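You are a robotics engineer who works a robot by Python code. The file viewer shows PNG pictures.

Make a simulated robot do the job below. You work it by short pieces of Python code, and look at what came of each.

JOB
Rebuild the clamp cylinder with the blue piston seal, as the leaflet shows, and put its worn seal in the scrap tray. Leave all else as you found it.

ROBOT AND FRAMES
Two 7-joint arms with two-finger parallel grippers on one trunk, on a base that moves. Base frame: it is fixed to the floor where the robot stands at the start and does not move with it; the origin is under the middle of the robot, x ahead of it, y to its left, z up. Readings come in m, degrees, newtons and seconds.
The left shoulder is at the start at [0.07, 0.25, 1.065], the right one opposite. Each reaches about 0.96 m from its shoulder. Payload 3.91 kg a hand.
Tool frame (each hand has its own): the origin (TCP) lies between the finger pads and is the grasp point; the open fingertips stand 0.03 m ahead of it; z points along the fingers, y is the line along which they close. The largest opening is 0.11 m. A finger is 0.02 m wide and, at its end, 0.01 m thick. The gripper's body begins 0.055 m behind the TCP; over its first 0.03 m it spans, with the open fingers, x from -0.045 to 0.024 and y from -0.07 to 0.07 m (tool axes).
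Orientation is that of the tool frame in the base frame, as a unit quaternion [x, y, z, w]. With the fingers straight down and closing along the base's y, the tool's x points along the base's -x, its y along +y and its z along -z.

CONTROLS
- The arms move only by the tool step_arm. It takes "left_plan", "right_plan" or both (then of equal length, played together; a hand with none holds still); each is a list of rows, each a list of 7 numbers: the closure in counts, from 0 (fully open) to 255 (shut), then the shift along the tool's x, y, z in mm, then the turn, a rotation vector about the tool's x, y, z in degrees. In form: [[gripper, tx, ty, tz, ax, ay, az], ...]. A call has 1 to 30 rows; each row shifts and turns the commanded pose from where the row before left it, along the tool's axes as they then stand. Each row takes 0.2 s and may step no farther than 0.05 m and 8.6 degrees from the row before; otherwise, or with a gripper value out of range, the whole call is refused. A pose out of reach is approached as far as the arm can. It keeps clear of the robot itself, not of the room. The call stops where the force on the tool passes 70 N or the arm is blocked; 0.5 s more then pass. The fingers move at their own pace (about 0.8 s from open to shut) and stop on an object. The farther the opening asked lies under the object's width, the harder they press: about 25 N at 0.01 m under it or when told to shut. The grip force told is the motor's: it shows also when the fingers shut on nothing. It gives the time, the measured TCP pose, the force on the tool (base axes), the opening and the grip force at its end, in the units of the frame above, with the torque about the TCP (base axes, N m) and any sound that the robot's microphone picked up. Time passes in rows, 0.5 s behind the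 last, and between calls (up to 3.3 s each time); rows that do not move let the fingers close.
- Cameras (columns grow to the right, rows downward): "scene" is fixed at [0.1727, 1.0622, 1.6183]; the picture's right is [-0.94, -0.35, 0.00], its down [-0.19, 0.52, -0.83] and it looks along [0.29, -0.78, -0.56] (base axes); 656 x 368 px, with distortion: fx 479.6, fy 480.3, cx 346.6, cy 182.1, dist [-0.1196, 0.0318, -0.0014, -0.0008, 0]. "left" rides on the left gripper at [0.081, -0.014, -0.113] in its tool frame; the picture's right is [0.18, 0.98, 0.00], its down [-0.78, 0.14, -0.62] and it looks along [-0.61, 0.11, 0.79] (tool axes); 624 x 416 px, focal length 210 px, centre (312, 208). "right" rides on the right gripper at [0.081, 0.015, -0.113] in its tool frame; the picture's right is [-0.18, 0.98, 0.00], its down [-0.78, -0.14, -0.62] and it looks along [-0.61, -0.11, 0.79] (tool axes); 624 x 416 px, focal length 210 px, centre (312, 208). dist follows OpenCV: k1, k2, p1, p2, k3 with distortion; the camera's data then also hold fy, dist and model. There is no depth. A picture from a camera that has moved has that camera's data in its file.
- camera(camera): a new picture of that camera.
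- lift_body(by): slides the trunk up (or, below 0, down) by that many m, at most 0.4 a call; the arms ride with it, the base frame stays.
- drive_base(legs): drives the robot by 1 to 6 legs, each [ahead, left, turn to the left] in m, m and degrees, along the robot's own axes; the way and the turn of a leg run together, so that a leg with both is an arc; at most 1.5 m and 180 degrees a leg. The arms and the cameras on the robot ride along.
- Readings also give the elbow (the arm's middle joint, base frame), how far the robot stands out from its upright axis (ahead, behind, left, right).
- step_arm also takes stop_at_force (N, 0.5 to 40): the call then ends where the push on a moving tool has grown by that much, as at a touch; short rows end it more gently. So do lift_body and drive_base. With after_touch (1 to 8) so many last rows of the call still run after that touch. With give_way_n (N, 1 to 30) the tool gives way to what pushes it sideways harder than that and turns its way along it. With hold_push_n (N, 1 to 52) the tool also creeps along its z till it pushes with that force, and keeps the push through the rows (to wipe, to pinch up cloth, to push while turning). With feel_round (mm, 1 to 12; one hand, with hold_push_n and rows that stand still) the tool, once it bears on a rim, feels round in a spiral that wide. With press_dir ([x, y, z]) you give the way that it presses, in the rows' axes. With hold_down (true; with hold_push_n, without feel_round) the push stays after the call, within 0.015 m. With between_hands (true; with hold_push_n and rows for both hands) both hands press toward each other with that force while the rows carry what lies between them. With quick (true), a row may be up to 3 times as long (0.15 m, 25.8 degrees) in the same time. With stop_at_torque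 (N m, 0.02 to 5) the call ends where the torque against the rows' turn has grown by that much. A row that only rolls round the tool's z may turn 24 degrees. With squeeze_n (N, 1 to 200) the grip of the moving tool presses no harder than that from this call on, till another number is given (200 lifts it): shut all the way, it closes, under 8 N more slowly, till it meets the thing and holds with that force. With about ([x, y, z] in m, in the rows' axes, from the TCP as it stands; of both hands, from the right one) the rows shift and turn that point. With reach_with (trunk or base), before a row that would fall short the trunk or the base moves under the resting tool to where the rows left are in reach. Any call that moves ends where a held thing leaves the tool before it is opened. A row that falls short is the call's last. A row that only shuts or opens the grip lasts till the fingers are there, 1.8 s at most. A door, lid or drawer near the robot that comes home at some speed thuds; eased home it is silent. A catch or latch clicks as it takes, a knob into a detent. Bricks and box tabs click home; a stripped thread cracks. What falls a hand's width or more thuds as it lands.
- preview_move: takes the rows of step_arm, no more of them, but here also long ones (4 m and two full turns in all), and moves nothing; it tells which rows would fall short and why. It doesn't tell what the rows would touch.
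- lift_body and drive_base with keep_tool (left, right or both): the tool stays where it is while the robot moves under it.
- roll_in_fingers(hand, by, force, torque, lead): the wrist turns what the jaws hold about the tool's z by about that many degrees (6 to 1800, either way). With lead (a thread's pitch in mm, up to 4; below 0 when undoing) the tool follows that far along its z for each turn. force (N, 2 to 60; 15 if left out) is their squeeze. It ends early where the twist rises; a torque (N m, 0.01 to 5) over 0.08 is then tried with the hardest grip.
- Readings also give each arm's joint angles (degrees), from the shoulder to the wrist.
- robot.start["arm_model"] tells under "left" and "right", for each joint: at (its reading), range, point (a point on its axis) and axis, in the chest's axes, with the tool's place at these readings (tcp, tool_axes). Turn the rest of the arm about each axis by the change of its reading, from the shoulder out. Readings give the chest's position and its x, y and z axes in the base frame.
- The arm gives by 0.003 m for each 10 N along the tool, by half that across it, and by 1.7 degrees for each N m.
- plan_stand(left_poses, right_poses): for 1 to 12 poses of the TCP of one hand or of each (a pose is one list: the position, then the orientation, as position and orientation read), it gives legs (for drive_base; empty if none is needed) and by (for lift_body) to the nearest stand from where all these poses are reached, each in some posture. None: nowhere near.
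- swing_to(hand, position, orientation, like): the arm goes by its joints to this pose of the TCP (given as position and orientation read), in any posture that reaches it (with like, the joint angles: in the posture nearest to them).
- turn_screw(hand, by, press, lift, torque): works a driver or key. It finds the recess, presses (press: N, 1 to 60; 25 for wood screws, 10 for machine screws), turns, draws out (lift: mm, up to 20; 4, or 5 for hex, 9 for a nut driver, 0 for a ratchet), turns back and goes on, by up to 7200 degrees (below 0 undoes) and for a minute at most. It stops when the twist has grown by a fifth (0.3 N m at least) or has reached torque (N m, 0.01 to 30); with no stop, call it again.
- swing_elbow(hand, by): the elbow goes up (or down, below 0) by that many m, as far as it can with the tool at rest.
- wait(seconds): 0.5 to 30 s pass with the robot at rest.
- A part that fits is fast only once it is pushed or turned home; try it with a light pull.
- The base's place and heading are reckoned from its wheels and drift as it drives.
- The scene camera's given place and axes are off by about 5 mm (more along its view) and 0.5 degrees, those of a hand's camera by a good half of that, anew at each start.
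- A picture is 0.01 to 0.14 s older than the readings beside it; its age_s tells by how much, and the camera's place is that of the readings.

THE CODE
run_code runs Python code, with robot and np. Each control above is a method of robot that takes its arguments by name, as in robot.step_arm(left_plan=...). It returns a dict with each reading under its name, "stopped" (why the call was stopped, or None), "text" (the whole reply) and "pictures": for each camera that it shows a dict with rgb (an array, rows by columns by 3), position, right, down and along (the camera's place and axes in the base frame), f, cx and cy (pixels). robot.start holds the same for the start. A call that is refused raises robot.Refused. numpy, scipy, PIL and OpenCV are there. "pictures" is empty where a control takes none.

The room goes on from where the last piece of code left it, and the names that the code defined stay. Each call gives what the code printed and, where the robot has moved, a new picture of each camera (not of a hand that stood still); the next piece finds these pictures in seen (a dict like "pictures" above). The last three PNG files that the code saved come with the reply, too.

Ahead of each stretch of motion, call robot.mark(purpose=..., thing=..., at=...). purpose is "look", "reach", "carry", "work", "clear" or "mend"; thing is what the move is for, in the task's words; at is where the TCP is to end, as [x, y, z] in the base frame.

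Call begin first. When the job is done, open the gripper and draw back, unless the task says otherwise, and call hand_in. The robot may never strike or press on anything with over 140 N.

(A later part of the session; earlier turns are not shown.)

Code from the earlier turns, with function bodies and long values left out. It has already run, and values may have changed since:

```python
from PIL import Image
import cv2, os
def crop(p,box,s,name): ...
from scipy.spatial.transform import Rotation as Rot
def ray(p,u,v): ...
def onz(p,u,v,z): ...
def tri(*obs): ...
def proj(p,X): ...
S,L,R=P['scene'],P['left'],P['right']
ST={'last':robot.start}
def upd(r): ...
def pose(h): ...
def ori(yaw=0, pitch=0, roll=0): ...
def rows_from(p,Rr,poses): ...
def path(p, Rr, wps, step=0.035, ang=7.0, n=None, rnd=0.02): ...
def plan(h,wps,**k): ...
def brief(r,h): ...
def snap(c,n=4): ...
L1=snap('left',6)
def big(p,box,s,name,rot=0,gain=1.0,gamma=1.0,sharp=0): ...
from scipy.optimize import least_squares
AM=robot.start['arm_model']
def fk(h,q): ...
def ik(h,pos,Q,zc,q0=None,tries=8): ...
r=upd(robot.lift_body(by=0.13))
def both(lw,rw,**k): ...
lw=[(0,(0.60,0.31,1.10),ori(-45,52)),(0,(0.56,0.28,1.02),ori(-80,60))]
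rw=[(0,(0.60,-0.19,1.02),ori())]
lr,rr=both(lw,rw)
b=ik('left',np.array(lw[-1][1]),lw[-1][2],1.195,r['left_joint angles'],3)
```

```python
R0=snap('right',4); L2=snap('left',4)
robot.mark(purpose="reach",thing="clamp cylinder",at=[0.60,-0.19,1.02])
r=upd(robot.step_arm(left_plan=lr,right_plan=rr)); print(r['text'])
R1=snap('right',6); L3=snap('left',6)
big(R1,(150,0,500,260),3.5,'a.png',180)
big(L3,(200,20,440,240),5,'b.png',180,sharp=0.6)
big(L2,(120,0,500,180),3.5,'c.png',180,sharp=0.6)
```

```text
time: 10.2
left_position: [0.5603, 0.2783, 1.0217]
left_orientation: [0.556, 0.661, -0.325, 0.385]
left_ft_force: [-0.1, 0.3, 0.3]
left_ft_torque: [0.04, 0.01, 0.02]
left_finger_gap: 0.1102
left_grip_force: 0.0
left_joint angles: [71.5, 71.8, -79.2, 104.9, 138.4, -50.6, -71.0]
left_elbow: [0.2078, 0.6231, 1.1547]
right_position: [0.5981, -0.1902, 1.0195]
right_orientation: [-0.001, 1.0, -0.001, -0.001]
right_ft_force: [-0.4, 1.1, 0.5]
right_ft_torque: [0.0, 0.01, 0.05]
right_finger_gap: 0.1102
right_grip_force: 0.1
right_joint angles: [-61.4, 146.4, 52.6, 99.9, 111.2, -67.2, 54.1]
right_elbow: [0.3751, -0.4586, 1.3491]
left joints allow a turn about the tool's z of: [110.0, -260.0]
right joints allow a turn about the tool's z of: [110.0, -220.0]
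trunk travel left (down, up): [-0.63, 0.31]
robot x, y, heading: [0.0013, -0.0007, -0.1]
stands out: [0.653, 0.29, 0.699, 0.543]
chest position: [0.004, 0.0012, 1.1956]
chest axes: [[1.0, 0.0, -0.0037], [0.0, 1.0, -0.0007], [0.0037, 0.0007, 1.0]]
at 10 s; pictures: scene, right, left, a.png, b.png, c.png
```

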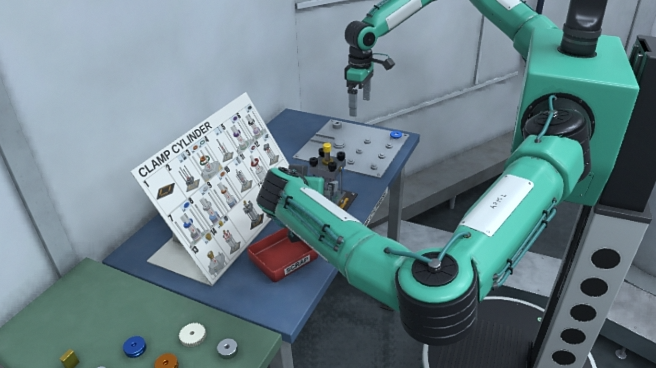

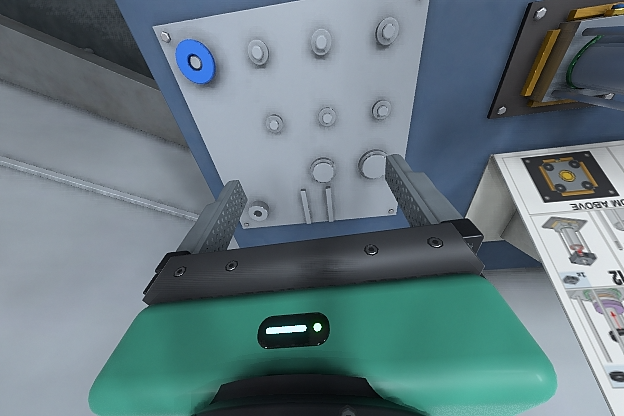

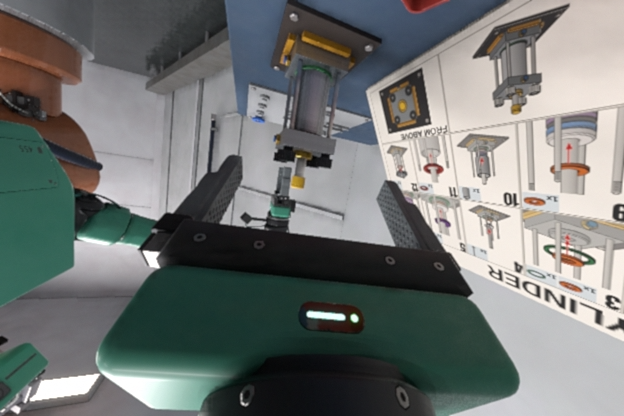

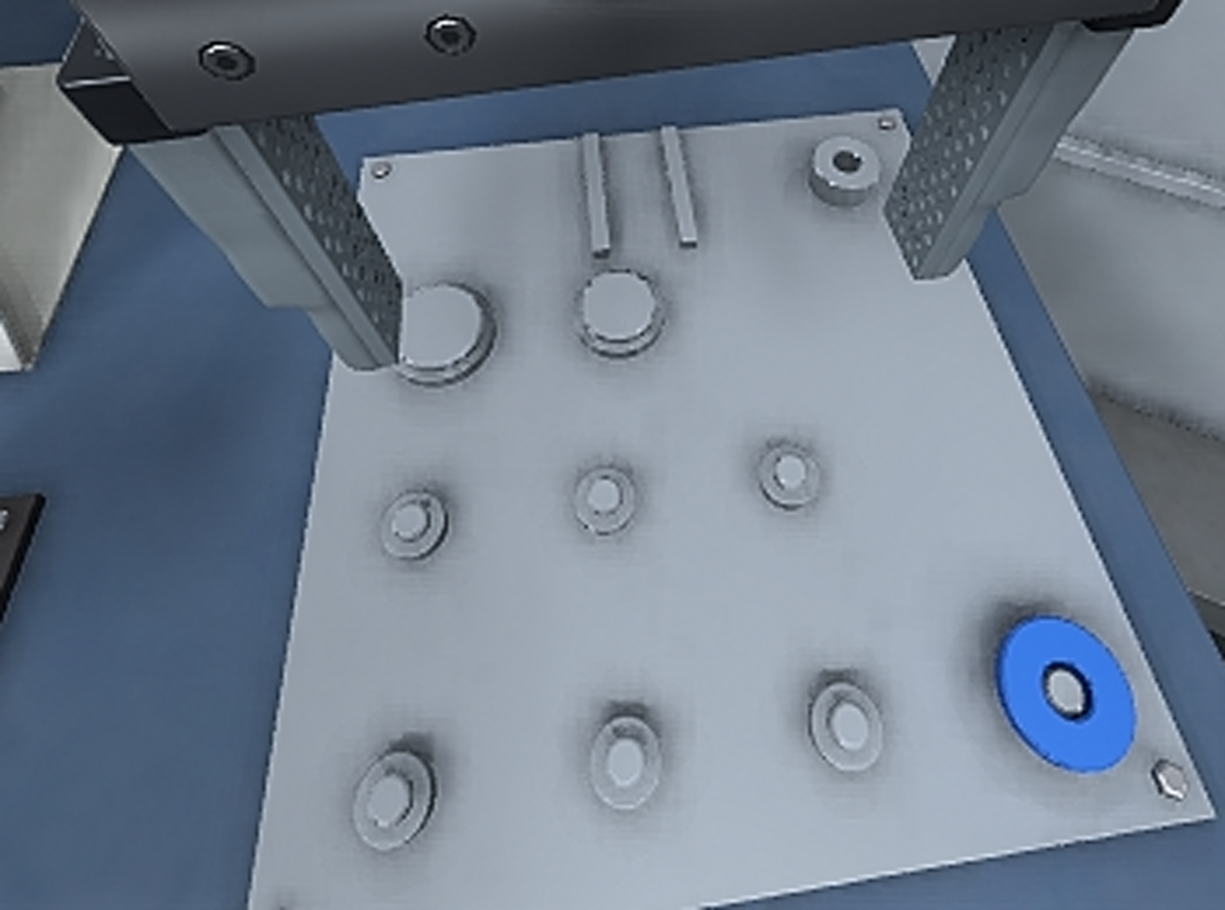

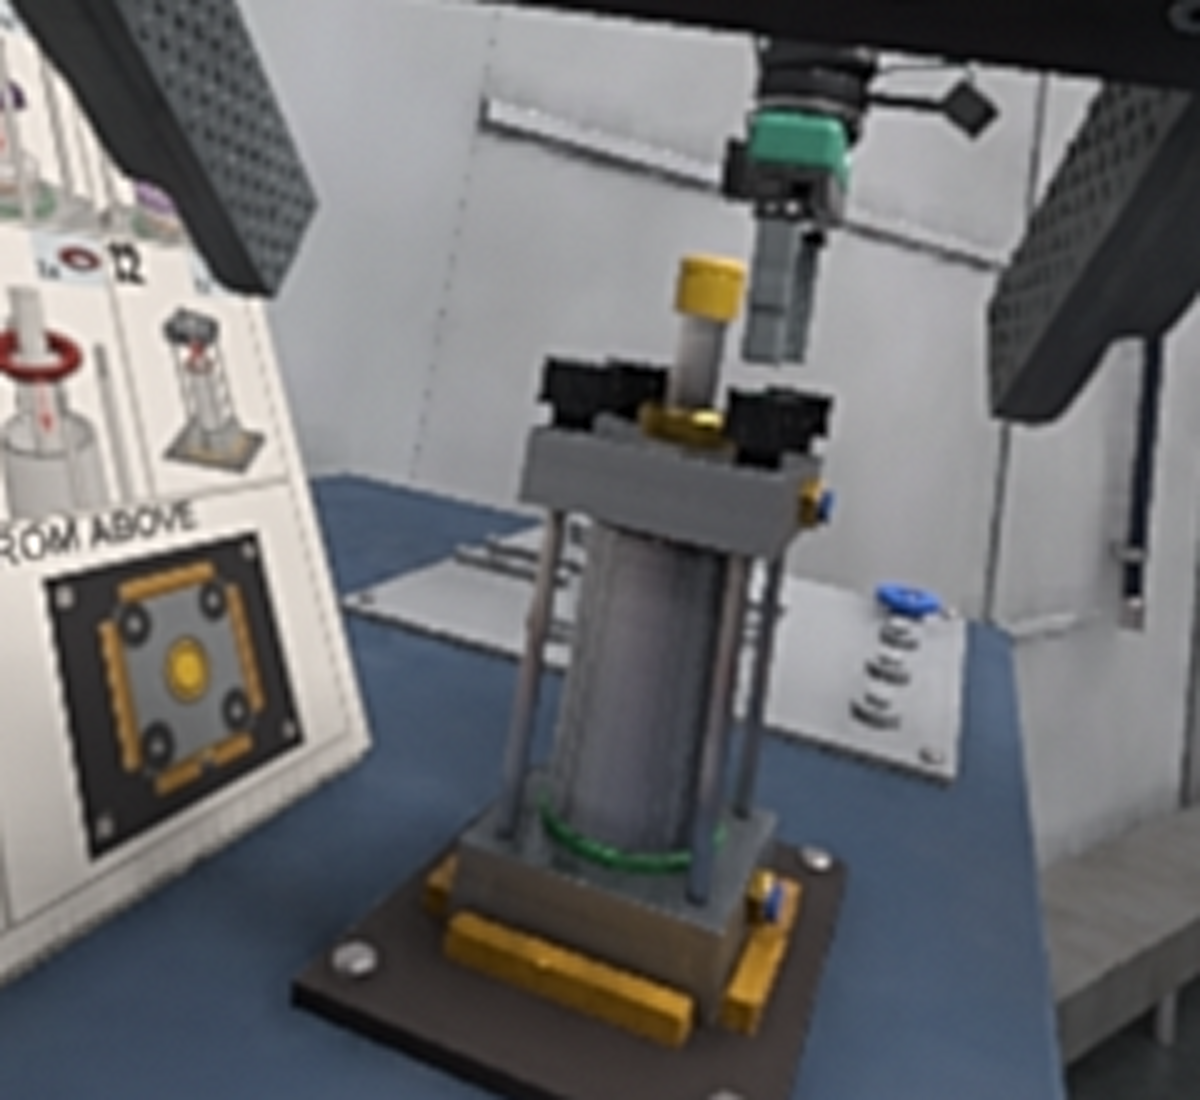

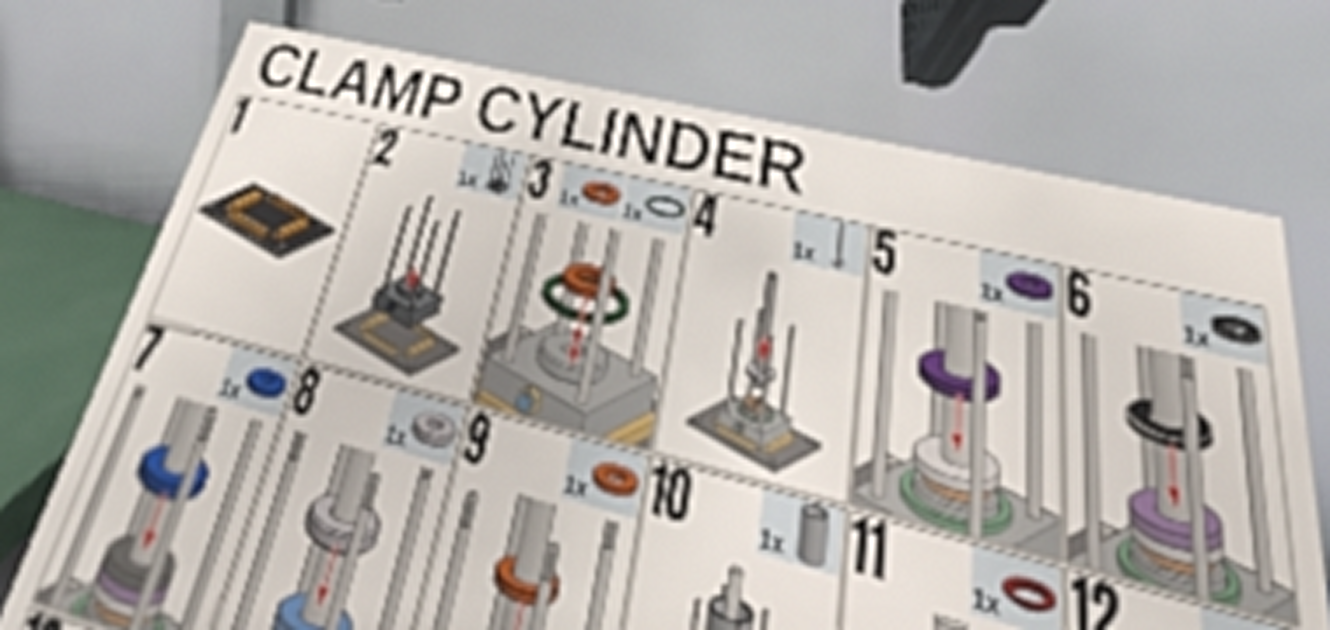

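```python
def unrot(box,s,x,y): return box[2]-x/s-0.5, box[3]-y/s-0.5   # picture turned by 180
bx=(200,20,440,240)
S1=snap('scene',6)
big(S1,(290,110,420,220),8,'a.png',sharp=0.5)
big(R1,(470,0,624,130),7,'b.png',180)
print('yellow top',tri((L,340+560/4,130+638/4),(L3,*unrot(bx,5,713,260))))
print('screw NL',tri((L,340+494/4,130+202/4),(L3,*unrot(bx,5,726,1102))))
print('screw NR',tri((L,340+223/4,130+141/4),(L3,*unrot(bx,5,818,857)),(R1,540,14)))
print('screw FR',tri((L,340+129/4,130+318/4),(R1,502,110)))
print('screw FL',onz(L3,*unrot(bx,5,353,958),0.852))
print('wall base',[onz(R,u,v,0) for u,v in ((0,100),(150,160),(314,200))])
rr=plan('right',[(0,(0.585,-0.1,1.11),ori()),(0,(0.585,0.11,1.11),ori())])
print(robot.preview_move(right_plan=rr)['text'])
```

```text
yellow top (array([0.5824, 0.1093, 1.0212]), [0.0019, 0.0019])
screw NL (array([0.5413, 0.1685, 0.8492]), [0.0022, 0.0022])
screw NR (array([0.5349, 0.0512, 0.8486]), [0.0015, 0.0007, 0.0009])
screw FR (array([0.6253, 0.0487, 0.8452]), [0.0014, 0.0014])
screw FL [0.6298 0.1698 0.852 ]
wall base [array([ 0.2322, -2.0107,  0.    ]), array([ 0.6592, -1.4783,  0.    ]), array([ 1.1248, -0.5649,  0.    ])]
right hand would fall short: row 3, 4, 5, 6, 7, 8, 9, 10, 11 (row 3: joint 1, 2 at its end (1 is at the shoulder); short by 0.028 m and 0.0 degrees; another posture of the arm reaches the last pose; with reach_with the robot looks for a place from which the rows are in reach)
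at 10 s; pictures: scene, a.png, b.png
```

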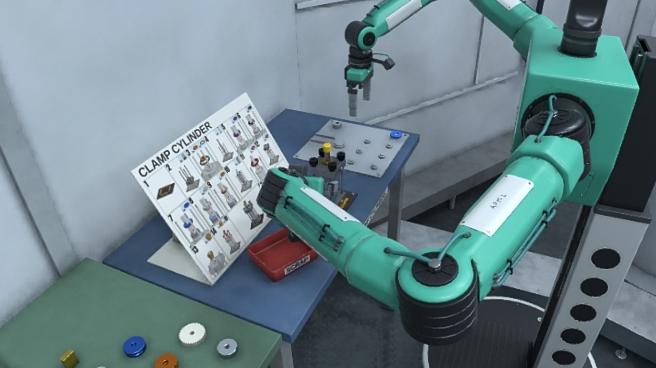

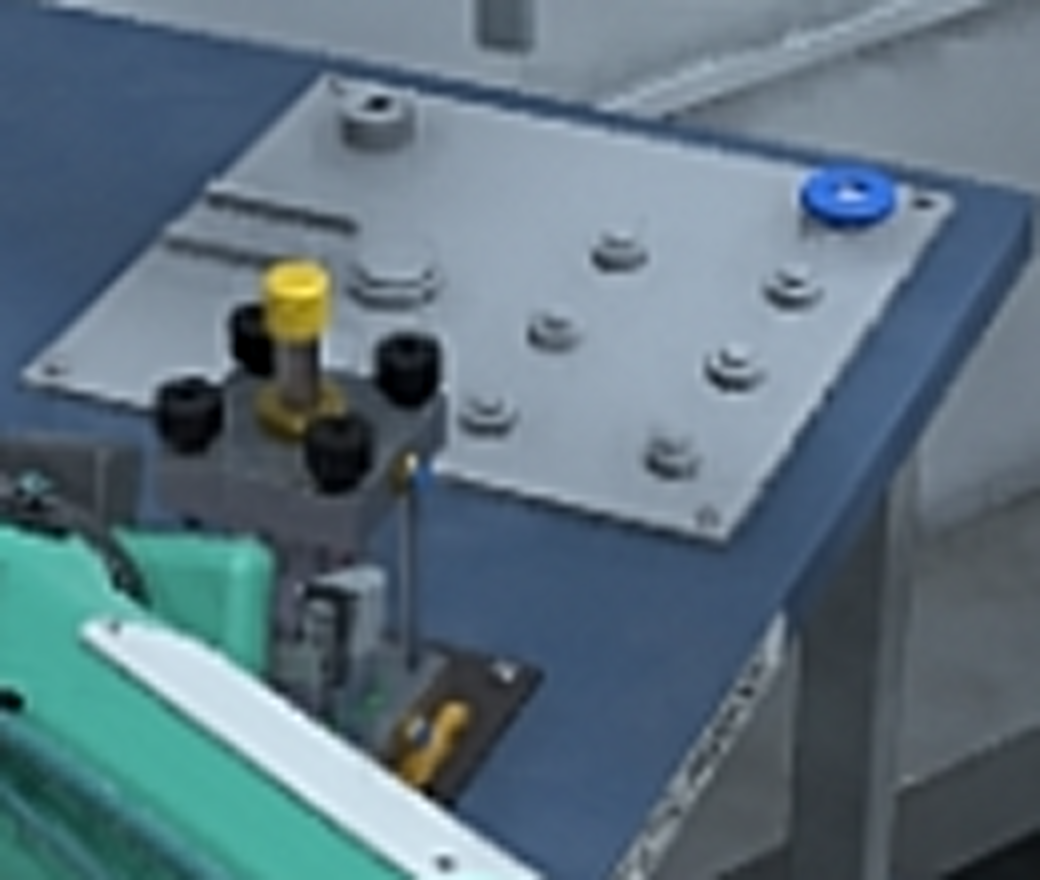

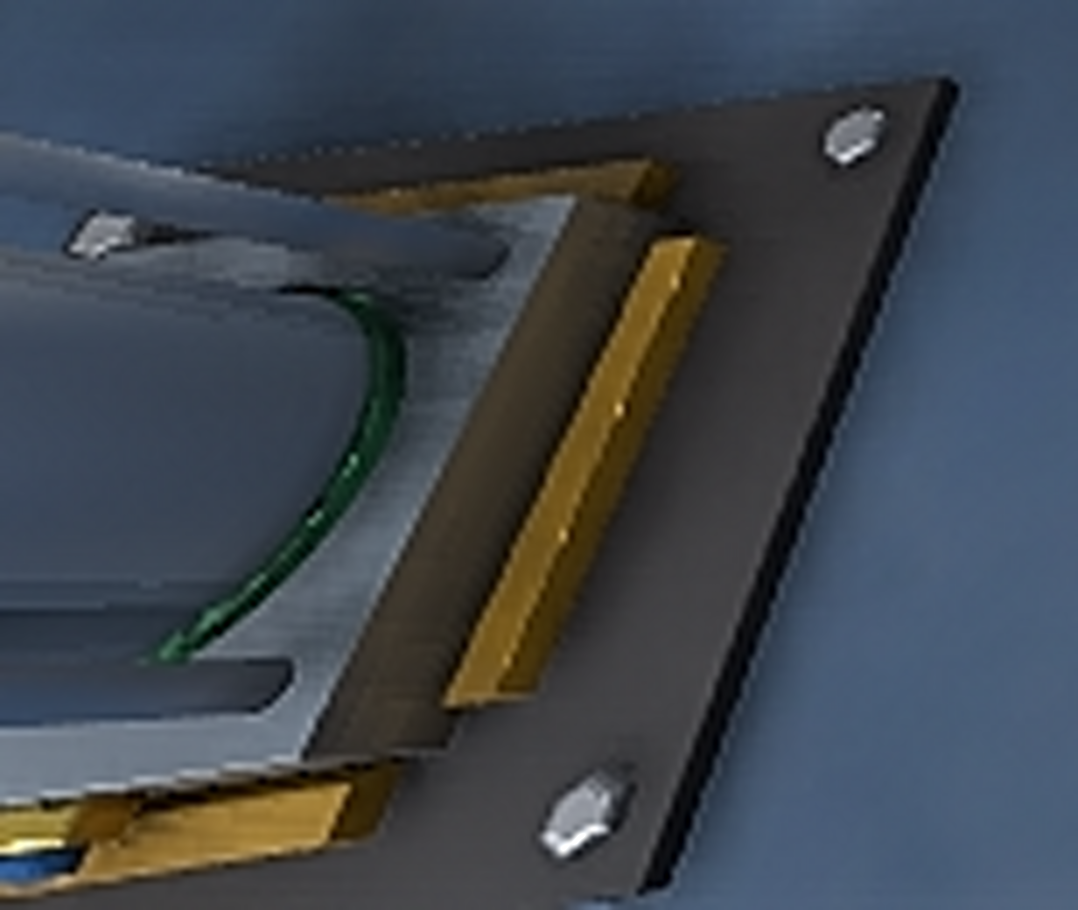

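```python
q0=np.array(ST['last']['right_joint angles'])
for tp in [(0.58,-0.12,1.13),(0.50,-0.25,1.13)]:
  b=ik('right',np.array(tp),ori(),1.195,np.array([90,25,-90,95,85,-90,75.]),1); print(b)
  for s in np.linspace(0,1,9):
    p,M,pts=fk('right',q0+(b[1]-q0)*s); print('  ',(p+[0,0,1.195]).round(2),M[:,2].round(2),(pts[3]+[0,0,1.195]).round(2))
bx=(150,0,500,260)
pg=dict(A1=(385,800),A2=(625,762),A3=(848,728),A4=(1066,690),B1=(408,521),B2=(603,494),B3=(790,471),C1=(440,325),C2=(618,305),sock=(846,161))
for k,(x,y) in pg.items(): print(k,onz(R1,*unrot(bx,3.5,x,y),0.856))
print(onz(R1,*unrot(bx,3.5,997,680),0.856),onz(R1,*unrot(bx,3.5,1136,705),0.856))
```

```text
(np.float64(25.736912795429035), array([110.8283,  31.9276, -99.8971,  97.0473, 107.8061, -89.2631,  63.4678]), array([ 0.3946, -0.4426,  1.3187]))
   [ 0.59 -0.19  1.02] [ 0.01 -0.   -1.  ] [ 0.37 -0.46  1.35]
   [ 0.59 -0.39  1.11] [ 0.12 -0.1  -0.99] [ 0.26 -0.54  1.4 ]
   [ 0.53 -0.53  1.13] [ 0.16 -0.05 -0.99] [ 0.14 -0.6   1.37]
   [ 0.48 -0.58  1.09] [ 0.18  0.14 -0.97] [ 0.08 -0.64  1.29]
   [ 0.49 -0.54  1.03] [ 0.17  0.36 -0.92] [ 0.09 -0.65  1.19]
   [ 0.53 -0.43  1.  ] [ 0.09  0.53 -0.85] [ 0.16 -0.63  1.13]
   [ 0.57 -0.3   1.03] [-0.04  0.53 -0.85] [ 0.27 -0.59  1.13]
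   [ 0.58 -0.18  1.08] [-0.1   0.35 -0.93] [ 0.36 -0.52  1.2 ]
   [ 0.58 -0.12  1.13] [ 0.  0. -1.] [ 0.39 -0.44  1.32]
(np.float64(22.214542670691984), array([ 114.0825,   54.1645, -100.1044,  115.0802,  106.8674,  -92.7855,   60.0853]), array([ 0.2962, -0.5605,  1.2963]))
   [ 0.59 -0.19  1.02] [ 0.01 -0.   -1.  ] [ 0.37 -0.46  1.35]
   [ 0.59 -0.37  1.11] [ 0.1  -0.14 -0.98] [ 0.26 -0.52  1.41]
   [ 0.52 -0.5   1.15] [ 0.13 -0.13 -0.98] [ 0.15 -0.58  1.4 ]
   [ 0.46 -0.56  1.13] [ 0.14  0.   -0.99] [ 0.07 -0.62  1.35]
   [ 0.45 -0.54  1.08] [ 0.14  0.19 -0.97] [ 0.05 -0.64  1.26]
   [ 0.46 -0.47  1.05] [ 0.09  0.35 -0.93] [ 0.09 -0.65  1.19]
   [ 0.49 -0.38  1.06] [ 0.01  0.39 -0.92] [ 0.17 -0.63  1.17]
   [ 0.5  -0.3   1.09] [-0.04  0.27 -0.96] [ 0.25 -0.6   1.21]
   [ 0.5  -0.25  1.13] [ 0.  0. -1.] [ 0.3  -0.56  1.3 ]
A1 [ 0.5222 -0.0968  0.856 ]
A2 [ 0.5184 -0.1659  0.856 ]
A3 [ 0.5145 -0.2332  0.856 ]
A4 [ 0.5115 -0.3028  0.856 ]
B1 [ 0.5972 -0.1013  0.856 ]
B2 [ 0.5941 -0.1696  0.856 ]
B3 [ 0.5899 -0.2376  0.856 ]
C1 [ 0.6718 -0.1122  0.856 ]
C2 [ 0.668  -0.1859  0.856 ]
sock [ 0.7261 -0.3066  0.856 ]
[ 0.5177 -0.2829  0.856 ] [ 0.5042 -0.3219  0.856 ]
at 10 s; pictures: none, as the robot has not moved
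```

```python
robot.mark(purpose="reach",thing="clamp cylinder",at=[0.58,-0.12,1.13])
try:
    r=upd(robot.swing_to(hand='right',position=[0.58,-0.12,1.13],orientation=[0,1,0,0],like=[110,32,-100,97,108,-89,63])); print(r['text'])
except robot.Refused as e: print('refused',e)
```

```text
time: 18.5
left_position: [0.5608, 0.2792, 1.0205]
left_orientation: [0.555, 0.661, -0.326, 0.386]
left_ft_force: [0.4, 0.4, -0.6]
left_ft_torque: [0.03, -0.03, -0.01]
left_finger_gap: 0.1102
left_grip_force: 0.2
left_joint angles: [73.0, 71.9, -80.9, 104.8, 139.1, -50.4, -71.4]
left_elbow: [0.2083, 0.6245, 1.1558]
right_position: [0.5789, -0.1202, 1.1303]
right_orientation: [-0.002, 1.0, -0.001, -0.002]
right_ft_force: [-0.3, 0.6, -1.0]
right_ft_torque: [-0.02, -0.03, -0.01]
right_finger_gap: 0.1102
right_grip_force: 0.1
right_joint angles: [109.2, 32.3, -96.6, 97.8, 106.3, -91.6, 64.6]
right_elbow: [0.3996, -0.4481, 1.3053]
trunk travel left (down, up): [-0.63, 0.31]
robot x, y, heading: [0.0013, -0.0007, -0.1]
stands out: [0.632, 0.29, 0.699, 0.519]
chest position: [0.0041, 0.002, 1.1937]
chest axes: [[1.0, 0.0, -0.0037], [0.0, 1.0, -0.001], [0.0037, 0.001, 1.0]]
at 18 s; pictures: scene, right
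```

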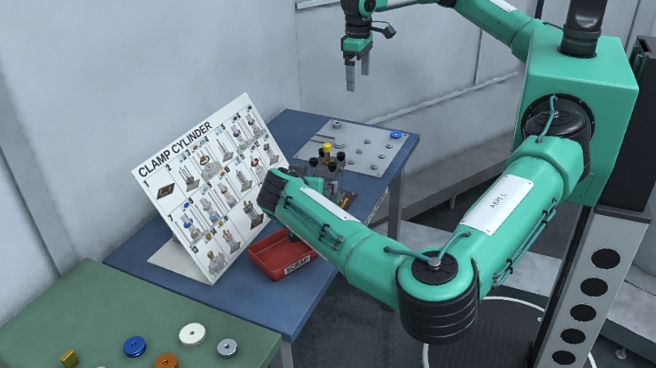

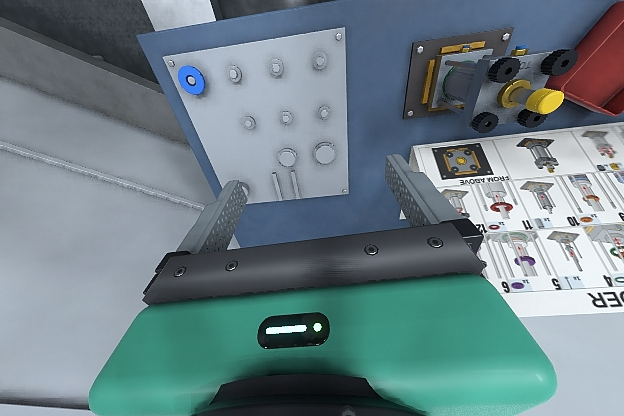

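```python
R2=snap('right',6)
def go(h,wps,purpose=None,thing=None,show=True,kw={},**k):
    if purpose: robot.mark(purpose=purpose,thing=thing,at=[float(x) for x in wps[-1][1]])
    rows=plan(h,wps,**k)
    r=upd(robot.step_arm(**{h+'_plan':rows},**kw))
    if show: brief(r,h)
    extra=[l for l in r['text'].split('\n') if not any(l.startswith(s) for s in ('time','left_','right_','trunk','robot x','stands','chest','left joints','right joints'))]
    if extra: print(extra)
    return r
r=go('right',[(0,(0.583,0.109,1.075),ori(-3))],'reach','yellow rod cap')
print(r['right_joint angles'])
R3=snap('right',6); L4=snap('left',6)
big(R3,(200,10,440,230),5,'a.png',180)
big(R2,(390,10,600,150),6,'b.png',180)
big(L4,(230,0,400,230),5,'c.png',180,sharp=0.6)
```

```text
right t 20.6 pos [0.5849, 0.1106, 1.073] ori [0.03, 1.0, -0.001, 0.002] F [-0.4, 1.2, 0.6] T [0.0, -0.02, 0.0] gap 0.1102 grip 0.1 stopped None
[103.9, 1.8, -97.8, 77.3, 104.8, -86.0, 77.5]
at 21 s; pictures: scene, right, a.png, b.png, c.png
```

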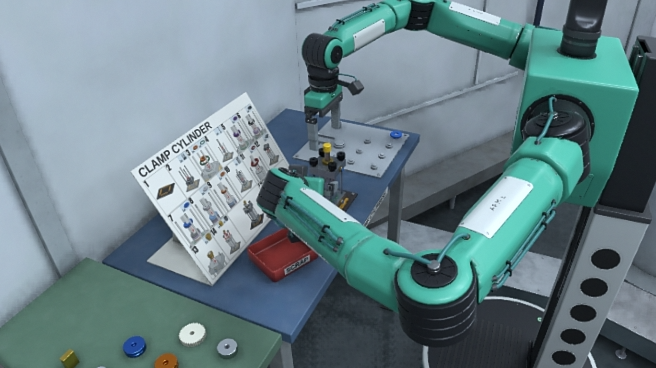

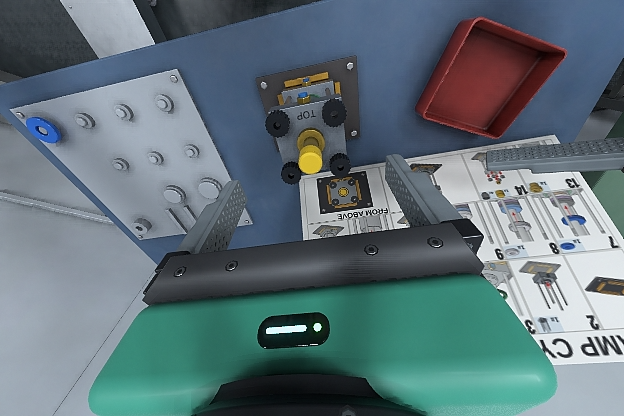

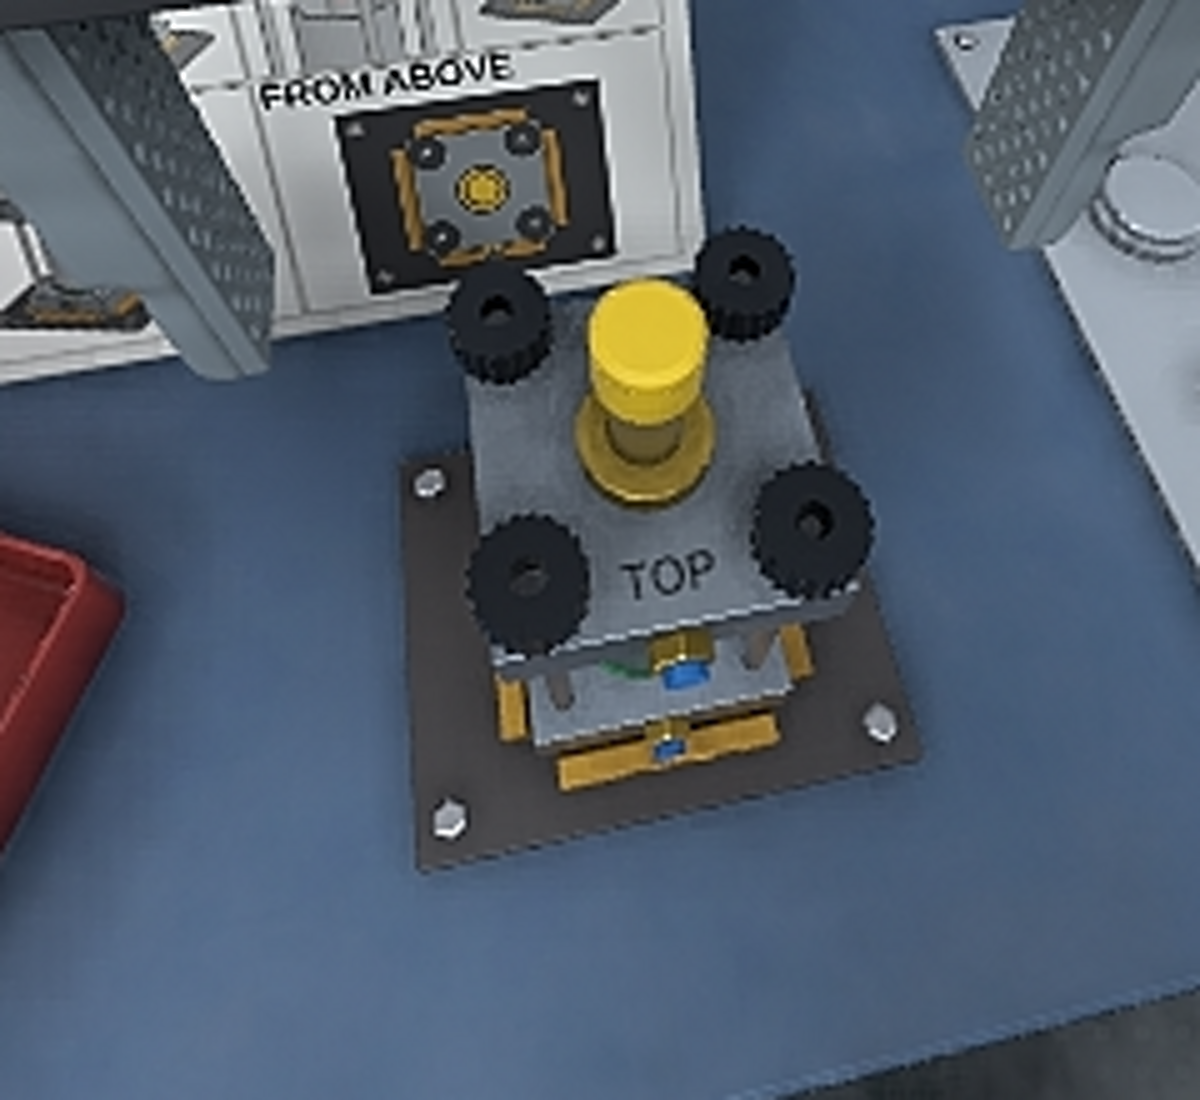

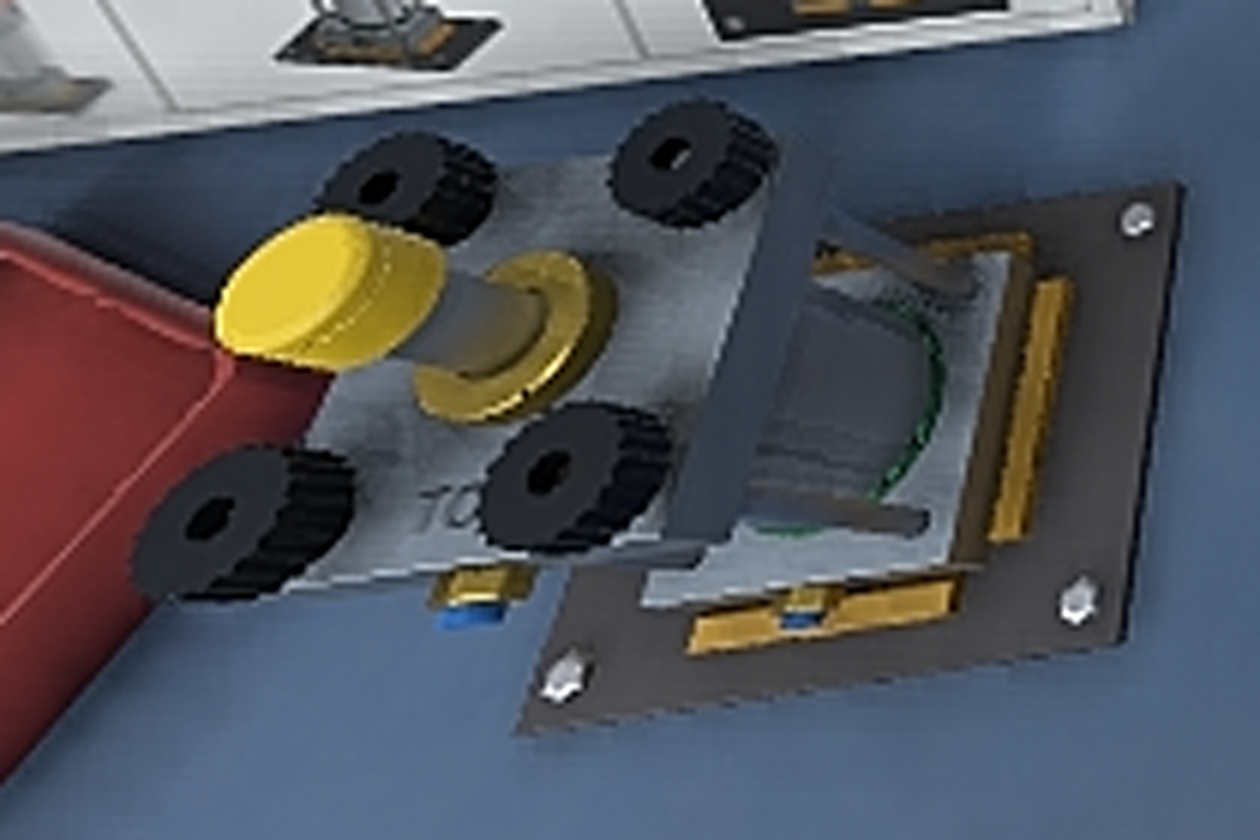

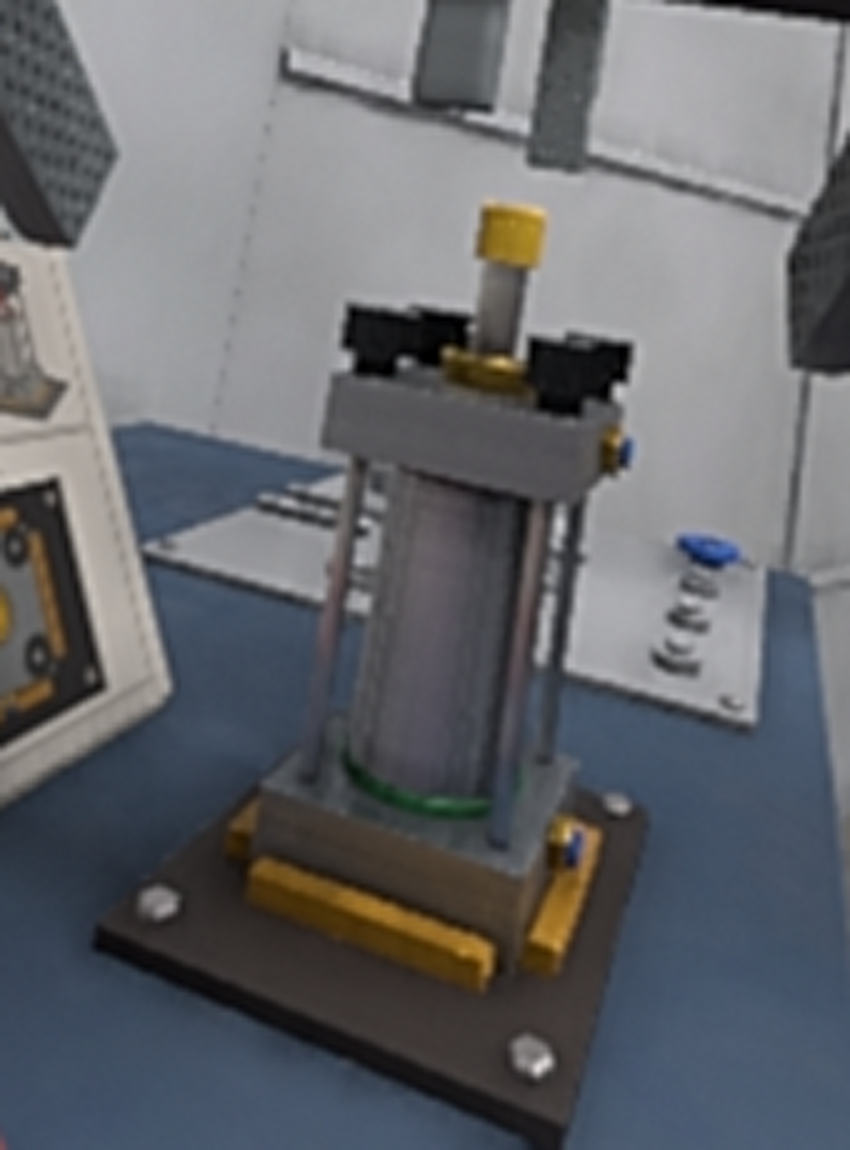

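```python
big(R2,(155,20,365,215),6,'a.png',0,gain=1.0)
big(R3,(0,60,260,250),5,'b.png',0)
big(R0,(350,110,624,240),5,'c.png',0)
```

```text
at 21 s; pictures: a.png, b.png, c.png
```

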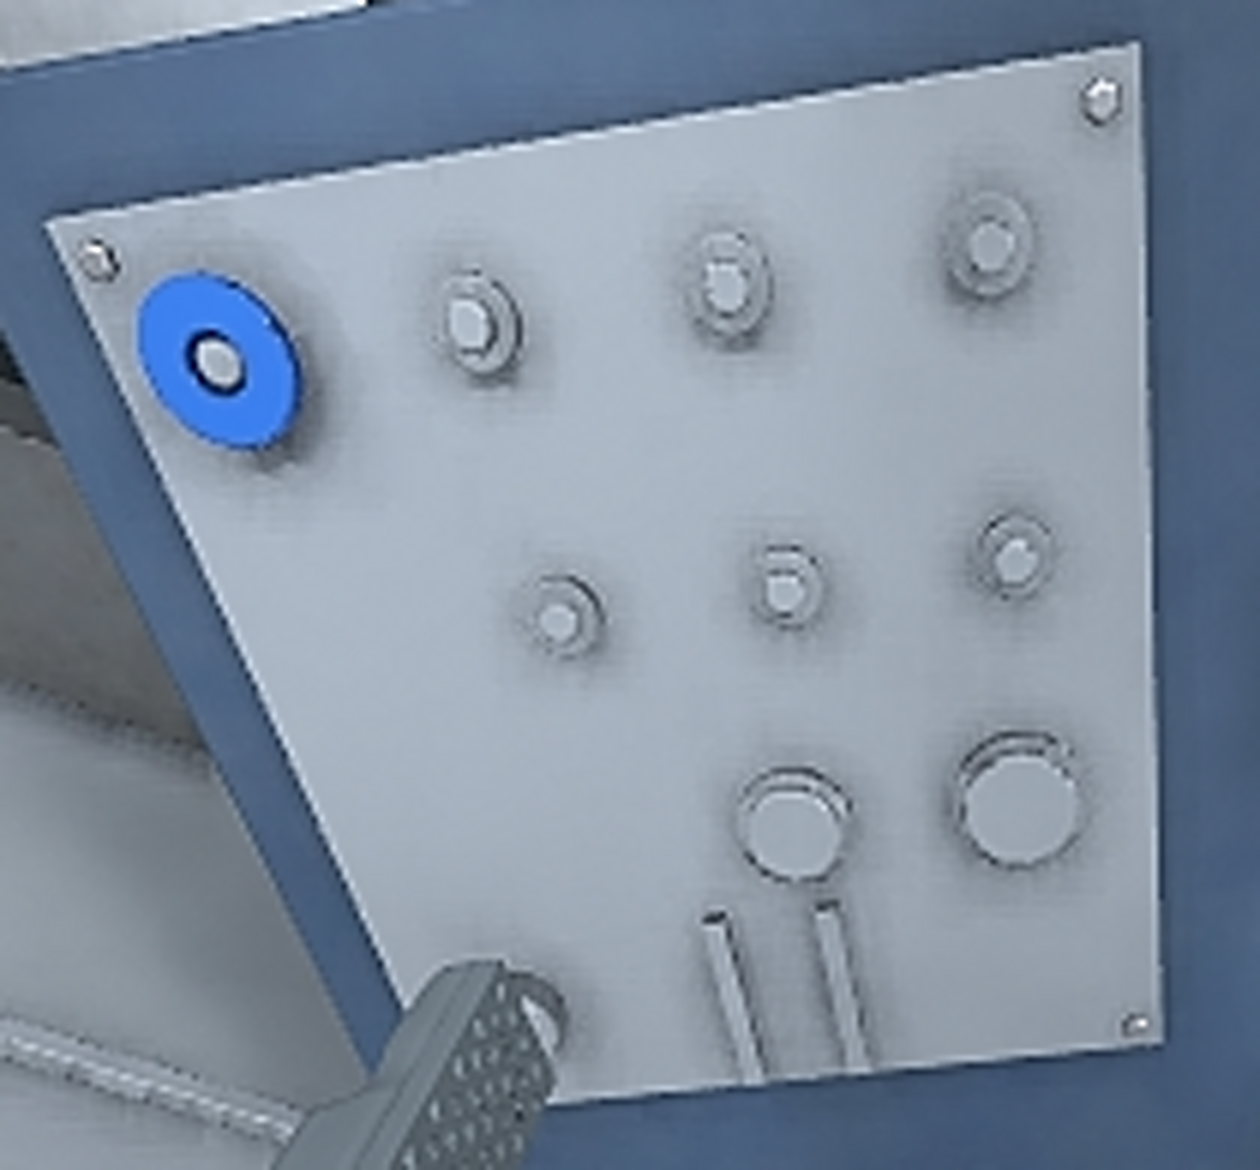

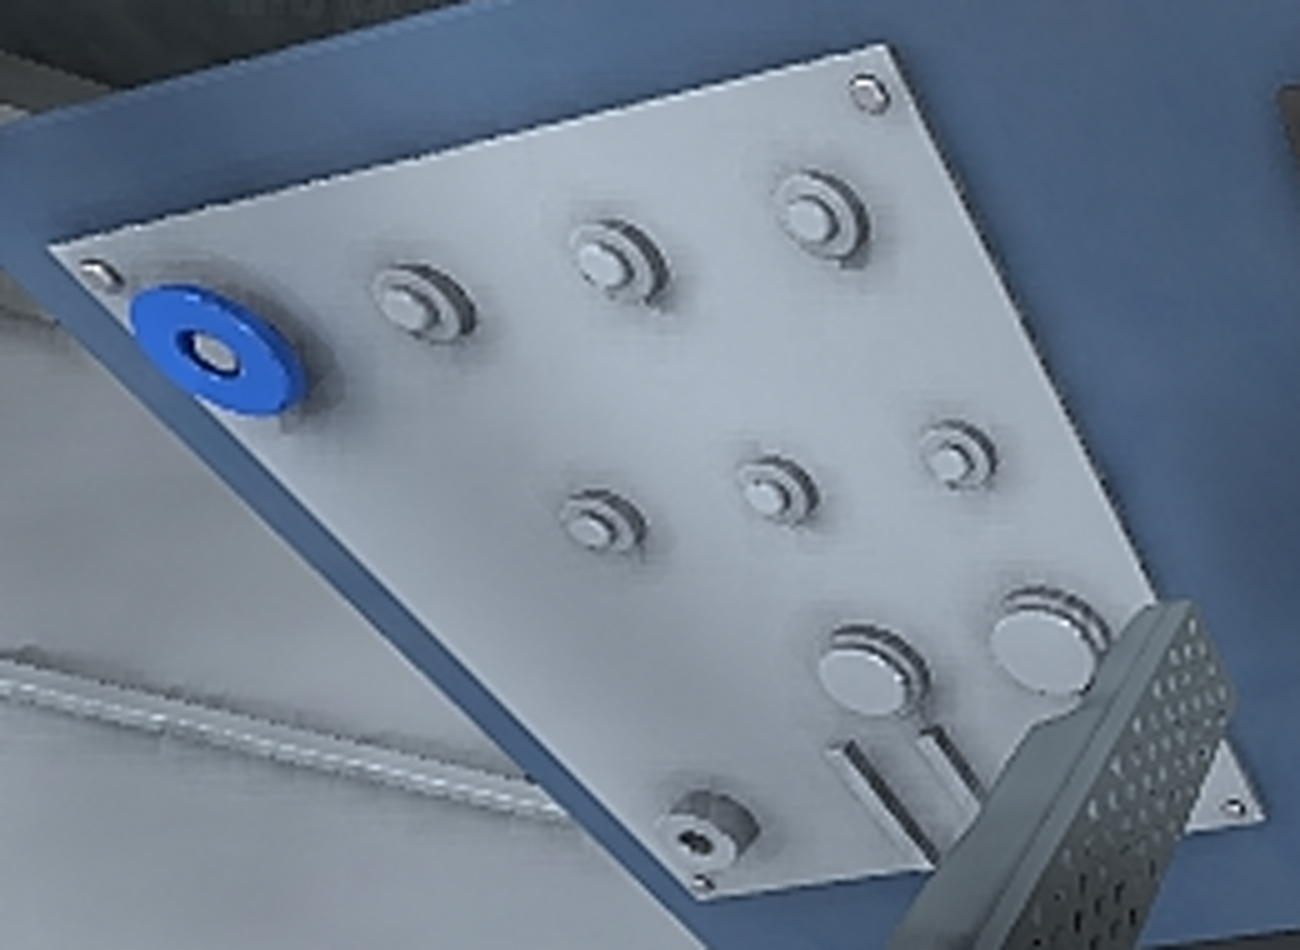

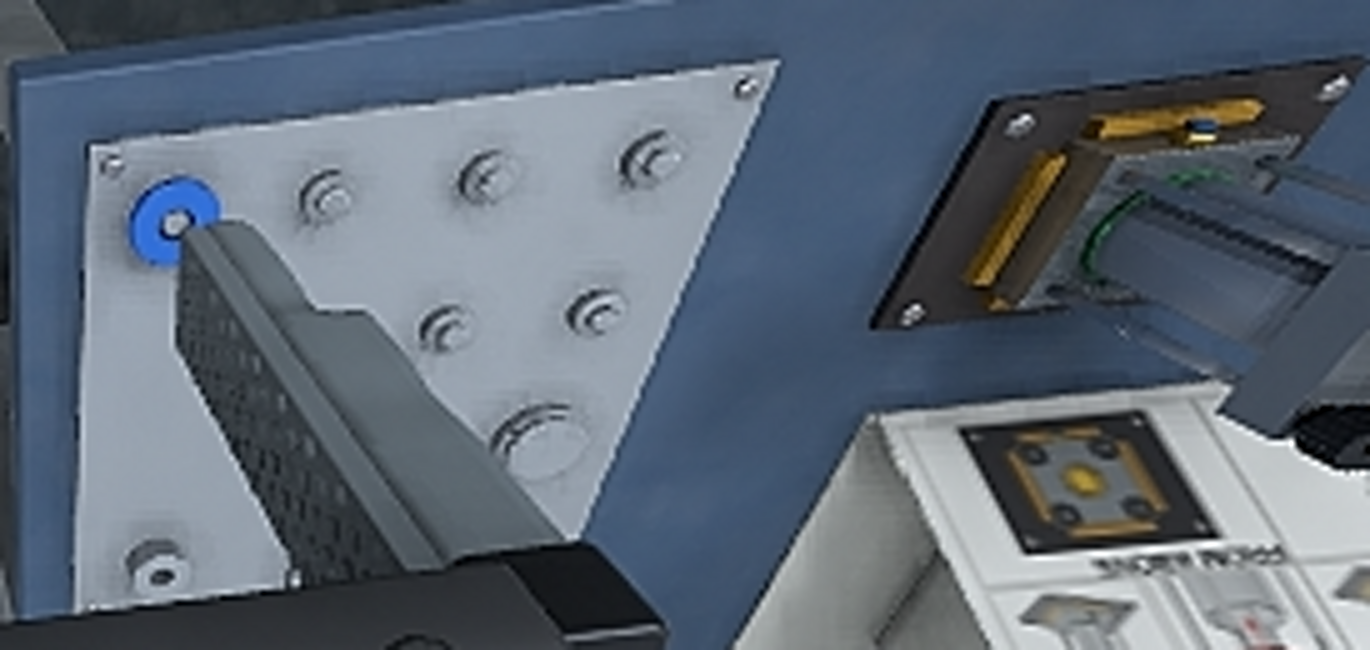

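```python
def U(box,s,rot):
    if rot: return lambda x,y:(box[2]-(x+.5)/s-0.5, box[3]-(y+.5)/s-0.5)
    return lambda x,y:(box[0]+(x+.5)/s-0.5, box[1]+(y+.5)/s-0.5)
VIEW={};OBS=[]
def addv(name,p,cam): VIEW[name]=(p,cam)
def addo(view,f,**pts):
    for k,(x,y) in pts.items(): OBS.append((view,k,*f(x,y)))
for n,p,c in [('R0',R0,'right'),('R1',R1,'right'),('R2',R2,'right'),('R3',R3,'right'),('L0',L,'left'),('L4',L4,'left'),('S',S1,'scene')]: addv(n,p,c)
addo('R1',U((150,0,500,260),3.5,1),A1=(385,800),A2=(625,762),A3=(848,728),A4=(1066,690),B1=(408,521),B2=(603,494),B3=(790,471),C2=(618,305),sock=(846,161),bNR=(1169,779),bFR=(886,122),bFL=(380,169),cNR=(1215,817),cFR=(900,110),cFL=(363,158))
addo('R1',U((470,0,624,130),7,1),nNR=(580,820),nFR=(853,138),pFR=(943,77))
addo('R2',U((155,20,365,215),6,0),A1=(991,244),A2=(724,286),A3=(468,325),A4=(217,362),B1=(1016,561),B2=(784,593),B3=(557,623),C2=(795,832),C1=(1018,808),bNR=(96,260),bNL=(1101,99),bFL=(1136,1026),cNR=(46,220),cNL=(1139,42),cFL=(1163,1043))
addo('R2',U((390,10,600,150),6,1),nNR=(1078,601),nFR=(1137,218),nNL=(563,679),pFR=(1174,184),pNL=(515,736),uNL=(210,518),uNR=(548,474),uFR=(670,154),uFL=(378,187),cap=(291,283))
addo('R3',U((0,60,260,250),5,0),A1=(807,216),A2=(602,264),A3=(403,307),A4=(213,352),B1=(950,460),B2=(765,496),B3=(590,529),C2=(862,683),C1=(1042,652),sock=(695,842),bNR=(98,274),bNL=(867,93),bFL=(1233,808),bFR=(702,883),cNR=(46,246),cNL=(885,43),cFL=(1265,819),cFR=(700,901))
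addo('R3',U((200,10,440,230),5,1),nNL=(450,819),nNR=(880,722),nFL=(429,483),pNL=(418,873),uNL=(529,574),uNR=(815,522),uFR=(744,268),uFL=(497,309),cap=(648,332),bFL=(964,41))
addo('R0',U((350,110,624,240),5,0),A1=(661,160),A2=(495,181),A3=(333,202),A4=(176,223),B1=(604,315),B2=(453,331),sock=(161,577),bNR=(110,164),bNL=(745,87),cNR=(89,146),cNL=(780,60),nNR=(1020,124),nFR=(912,314),nNL=(1333,88))
addo('L4',U((230,0,400,230),5,1),nFL=(158,902),nNL=(532,1055),nNR=(618,802),bNL=(732,701),cNL=(757,723),bFL=(166,544),cap=(515,206),A4=(708,545))
addo('L0',U((340,130,624,416),4,0),nNL=(494,202),nNR=(223,141),nFR=(129,318),uNL=(626,495),uNR=(467,466),pNL=(521,182))
addo('L0',lambda x,y:(x,y),A4=(142,105.5),bNR=(120,77),bNL=(327,127))
addo('S',U((290,110,420,220),8,0),cap=(297,277),A4=(848,190),sock=(378,104),bNR=(922,202),bNL=(709,516),bFL=(52,369),nNR=(504,670))
CAL={c:np.zeros(6) for c in ('left','right','scene')}
def corr(p,cam,d=None,e=None):
    d=CAL[cam] if d is None else d
    if e is not None: d=d+e
    M=np.stack([p['right'],p['down'],p['along']],1); uu,_,vv=np.linalg.svd(M); M=uu@vv
    q=dict(p); q['position']=np.array(p['position'])+M@d[:3]; M=M@Rot.from_rotvec(d[3:]).as_matrix()
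    q['right'],q['down'],q['along']=M.T; return q
PT={}
def ba(verbose=True,pri=None):
    names=sorted({o[1] for o in OBS if sum(1 for z in OBS if z[1]==o[1])>1}); vs=list(VIEW)
    X0=[tri(*[(corr(*VIEW[v]),u,w) for v,k,u,w in OBS if k==n])[0] for n in names]
    cams=['left','right','scene']
    x0=np.r_[np.concatenate([CAL[c] for c in cams]),np.zeros(6*len(vs)),np.ravel(X0)]
    ob={v:[(names.index(k),u,w) for vv,k,u,w in OBS if vv==v and k in names] for v in vs}
    def f(x,det=False):
        X=x[18+6*len(vs):].reshape(-1,3); out=[]; dd={}
        for i,v in enumerate(vs):
            p,c=VIEW[v]; j=cams.index(c); q=corr(p,c,x[6*j:6*j+6],x[18+6*i:24+6*i])
            if not ob[v]: continue
            a=np.array(ob[v]); e=proj(q,X[a[:,0].astype(int)])-a[:,1:]; out.append(e.ravel()/0.3); dd[v]=(a[:,0],e)
        if det: return dd
        out.append(x[:18]/np.r_[[.003]*3,[.005]*3,[.003]*3,[.005]*3,[.005]*3,[.009]*3])
        out.append(x[18:18+6*len(vs)]/np.tile([.0004]*3+[.0015]*3,len(vs)))
        if pri: out.append(pri(x,dict(zip(names,X))))
        return np.concatenate(out)
    o=least_squares(f,x0,loss='soft_l1',x_scale=0.001)
    cov=np.linalg.inv(o.jac.T@o.jac); sd=np.sqrt(np.diag(cov))
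    for j,c in enumerate(cams):
        CAL[c]=o.x[6*j:6*j+6]; print(c,(CAL[c][:3]*1000).round(1),np.degrees(CAL[c][3:]).round(2),'sd',(sd[6*j:6*j+3]*1000).round(1),np.degrees(sd[6*j+3:6*j+6]).round(2))
    PT.update(dict(zip(names,o.x[18+6*len(vs):].reshape(-1,3))))
    for i,v in enumerate(vs):
        if not ob[v]: continue
        ix,e=f(o.x,True)[v]; k=np.argmax(np.linalg.norm(e,axis=1)); d=o.x[18+6*i:24+6*i]
        print(v,'rms',np.sqrt((e**2).mean()).round(2),'worst',names[int(ix[k])],e[k].round(1),(d[:3]*1000).round(1),np.degrees(d[3:]).round(2))
    if verbose:
        for n in names: print(n,PT[n])
ba()
```

```text
left [ 0.1 -0.  -4.9] [-0.11  0.02  0.01] sd [1.4 2.1 1.3] [0.16 0.14 0.11]
right [ 2.9 -2.7 -0.6] [-0.06 -0.06 -0.06] sd [1.8 1.8 1.4] [0.14 0.11 0.1 ]
scene [0.9 3.  1.9] [-0.23 -0.17  0.25] sd [3.4 3.8 4.1] [0.18 0.16 0.23]
R0 rms 0.29 worst B2 [-0.   0.8] [ 0.1  0.2 -0. ] [-0.08  0.04  0.06]
R1 rms 0.2 worst nNR [0.1 0.7] [-1.  -0.   0.3] [-0.02 -0.03 -0.02]
R2 rms 0.14 worst C2 [-0.3  0.4] [ 0.  -1.   0.1] [ 0.14 -0.05 -0.01]
R3 rms 0.17 worst nNR [-0.2 -0.6] [ 0.4  0.2 -0.5] [-0.01  0.03 -0.03]
L0 rms 0.29 worst bNL [-0.9  0.1] [ 0.1  0.2 -0.1] [-0.08  0.04  0.02]
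L4 rms 0.17 worst bFL [-0.2 -0.4] [-0.1 -0.2  0.1] [ 0.06 -0.04 -0.02]
S rms 0.19 worst A4 [0.  0.5] [0. 0. 0.] [-0.01 -0.    0.01]
A1 [ 0.52   -0.0959  0.855 ]
A2 [ 0.5166 -0.1644  0.8541]
A3 [ 0.5128 -0.2319  0.8549]
A4 [ 0.5096 -0.3007  0.8558]
B1 [ 0.5951 -0.0999  0.8543]
B2 [ 0.5918 -0.1681  0.8547]
B3 [ 0.5882 -0.2364  0.854 ]
C1 [ 0.6697 -0.1102  0.8547]
C2 [ 0.6656 -0.1841  0.8554]
bFL [ 0.767  -0.0792  0.8451]
bFR [ 0.7537 -0.3399  0.8441]
bNL [ 0.4968 -0.0651  0.846 ]
bNR [ 0.4834 -0.3251  0.8448]
cFL [ 0.7773 -0.0698  0.8435]
cFR [ 0.7646 -0.3529  0.8407]
cNL [ 0.4879 -0.0545  0.8441]
cNR [ 0.4731 -0.334   0.8434]
cap [0.5811 0.1104 1.0232]
nFL [0.6298 0.168  0.8471]
nFR [0.6227 0.0477 0.8482]
nNL [0.5396 0.173  0.8475]
nNR [0.5332 0.0532 0.8473]
pFR [0.6339 0.0412 0.8398]
pNL [0.5305 0.183  0.8431]
sock [ 0.7199 -0.3025  0.86  ]
uFL [0.6089 0.1349 0.9901]
uFR [0.606  0.083  0.9901]
uNL [0.557  0.1374 0.9902]
uNR [0.5539 0.0859 0.99  ]
at 21 s; pictures: none, as the robot has not moved
```

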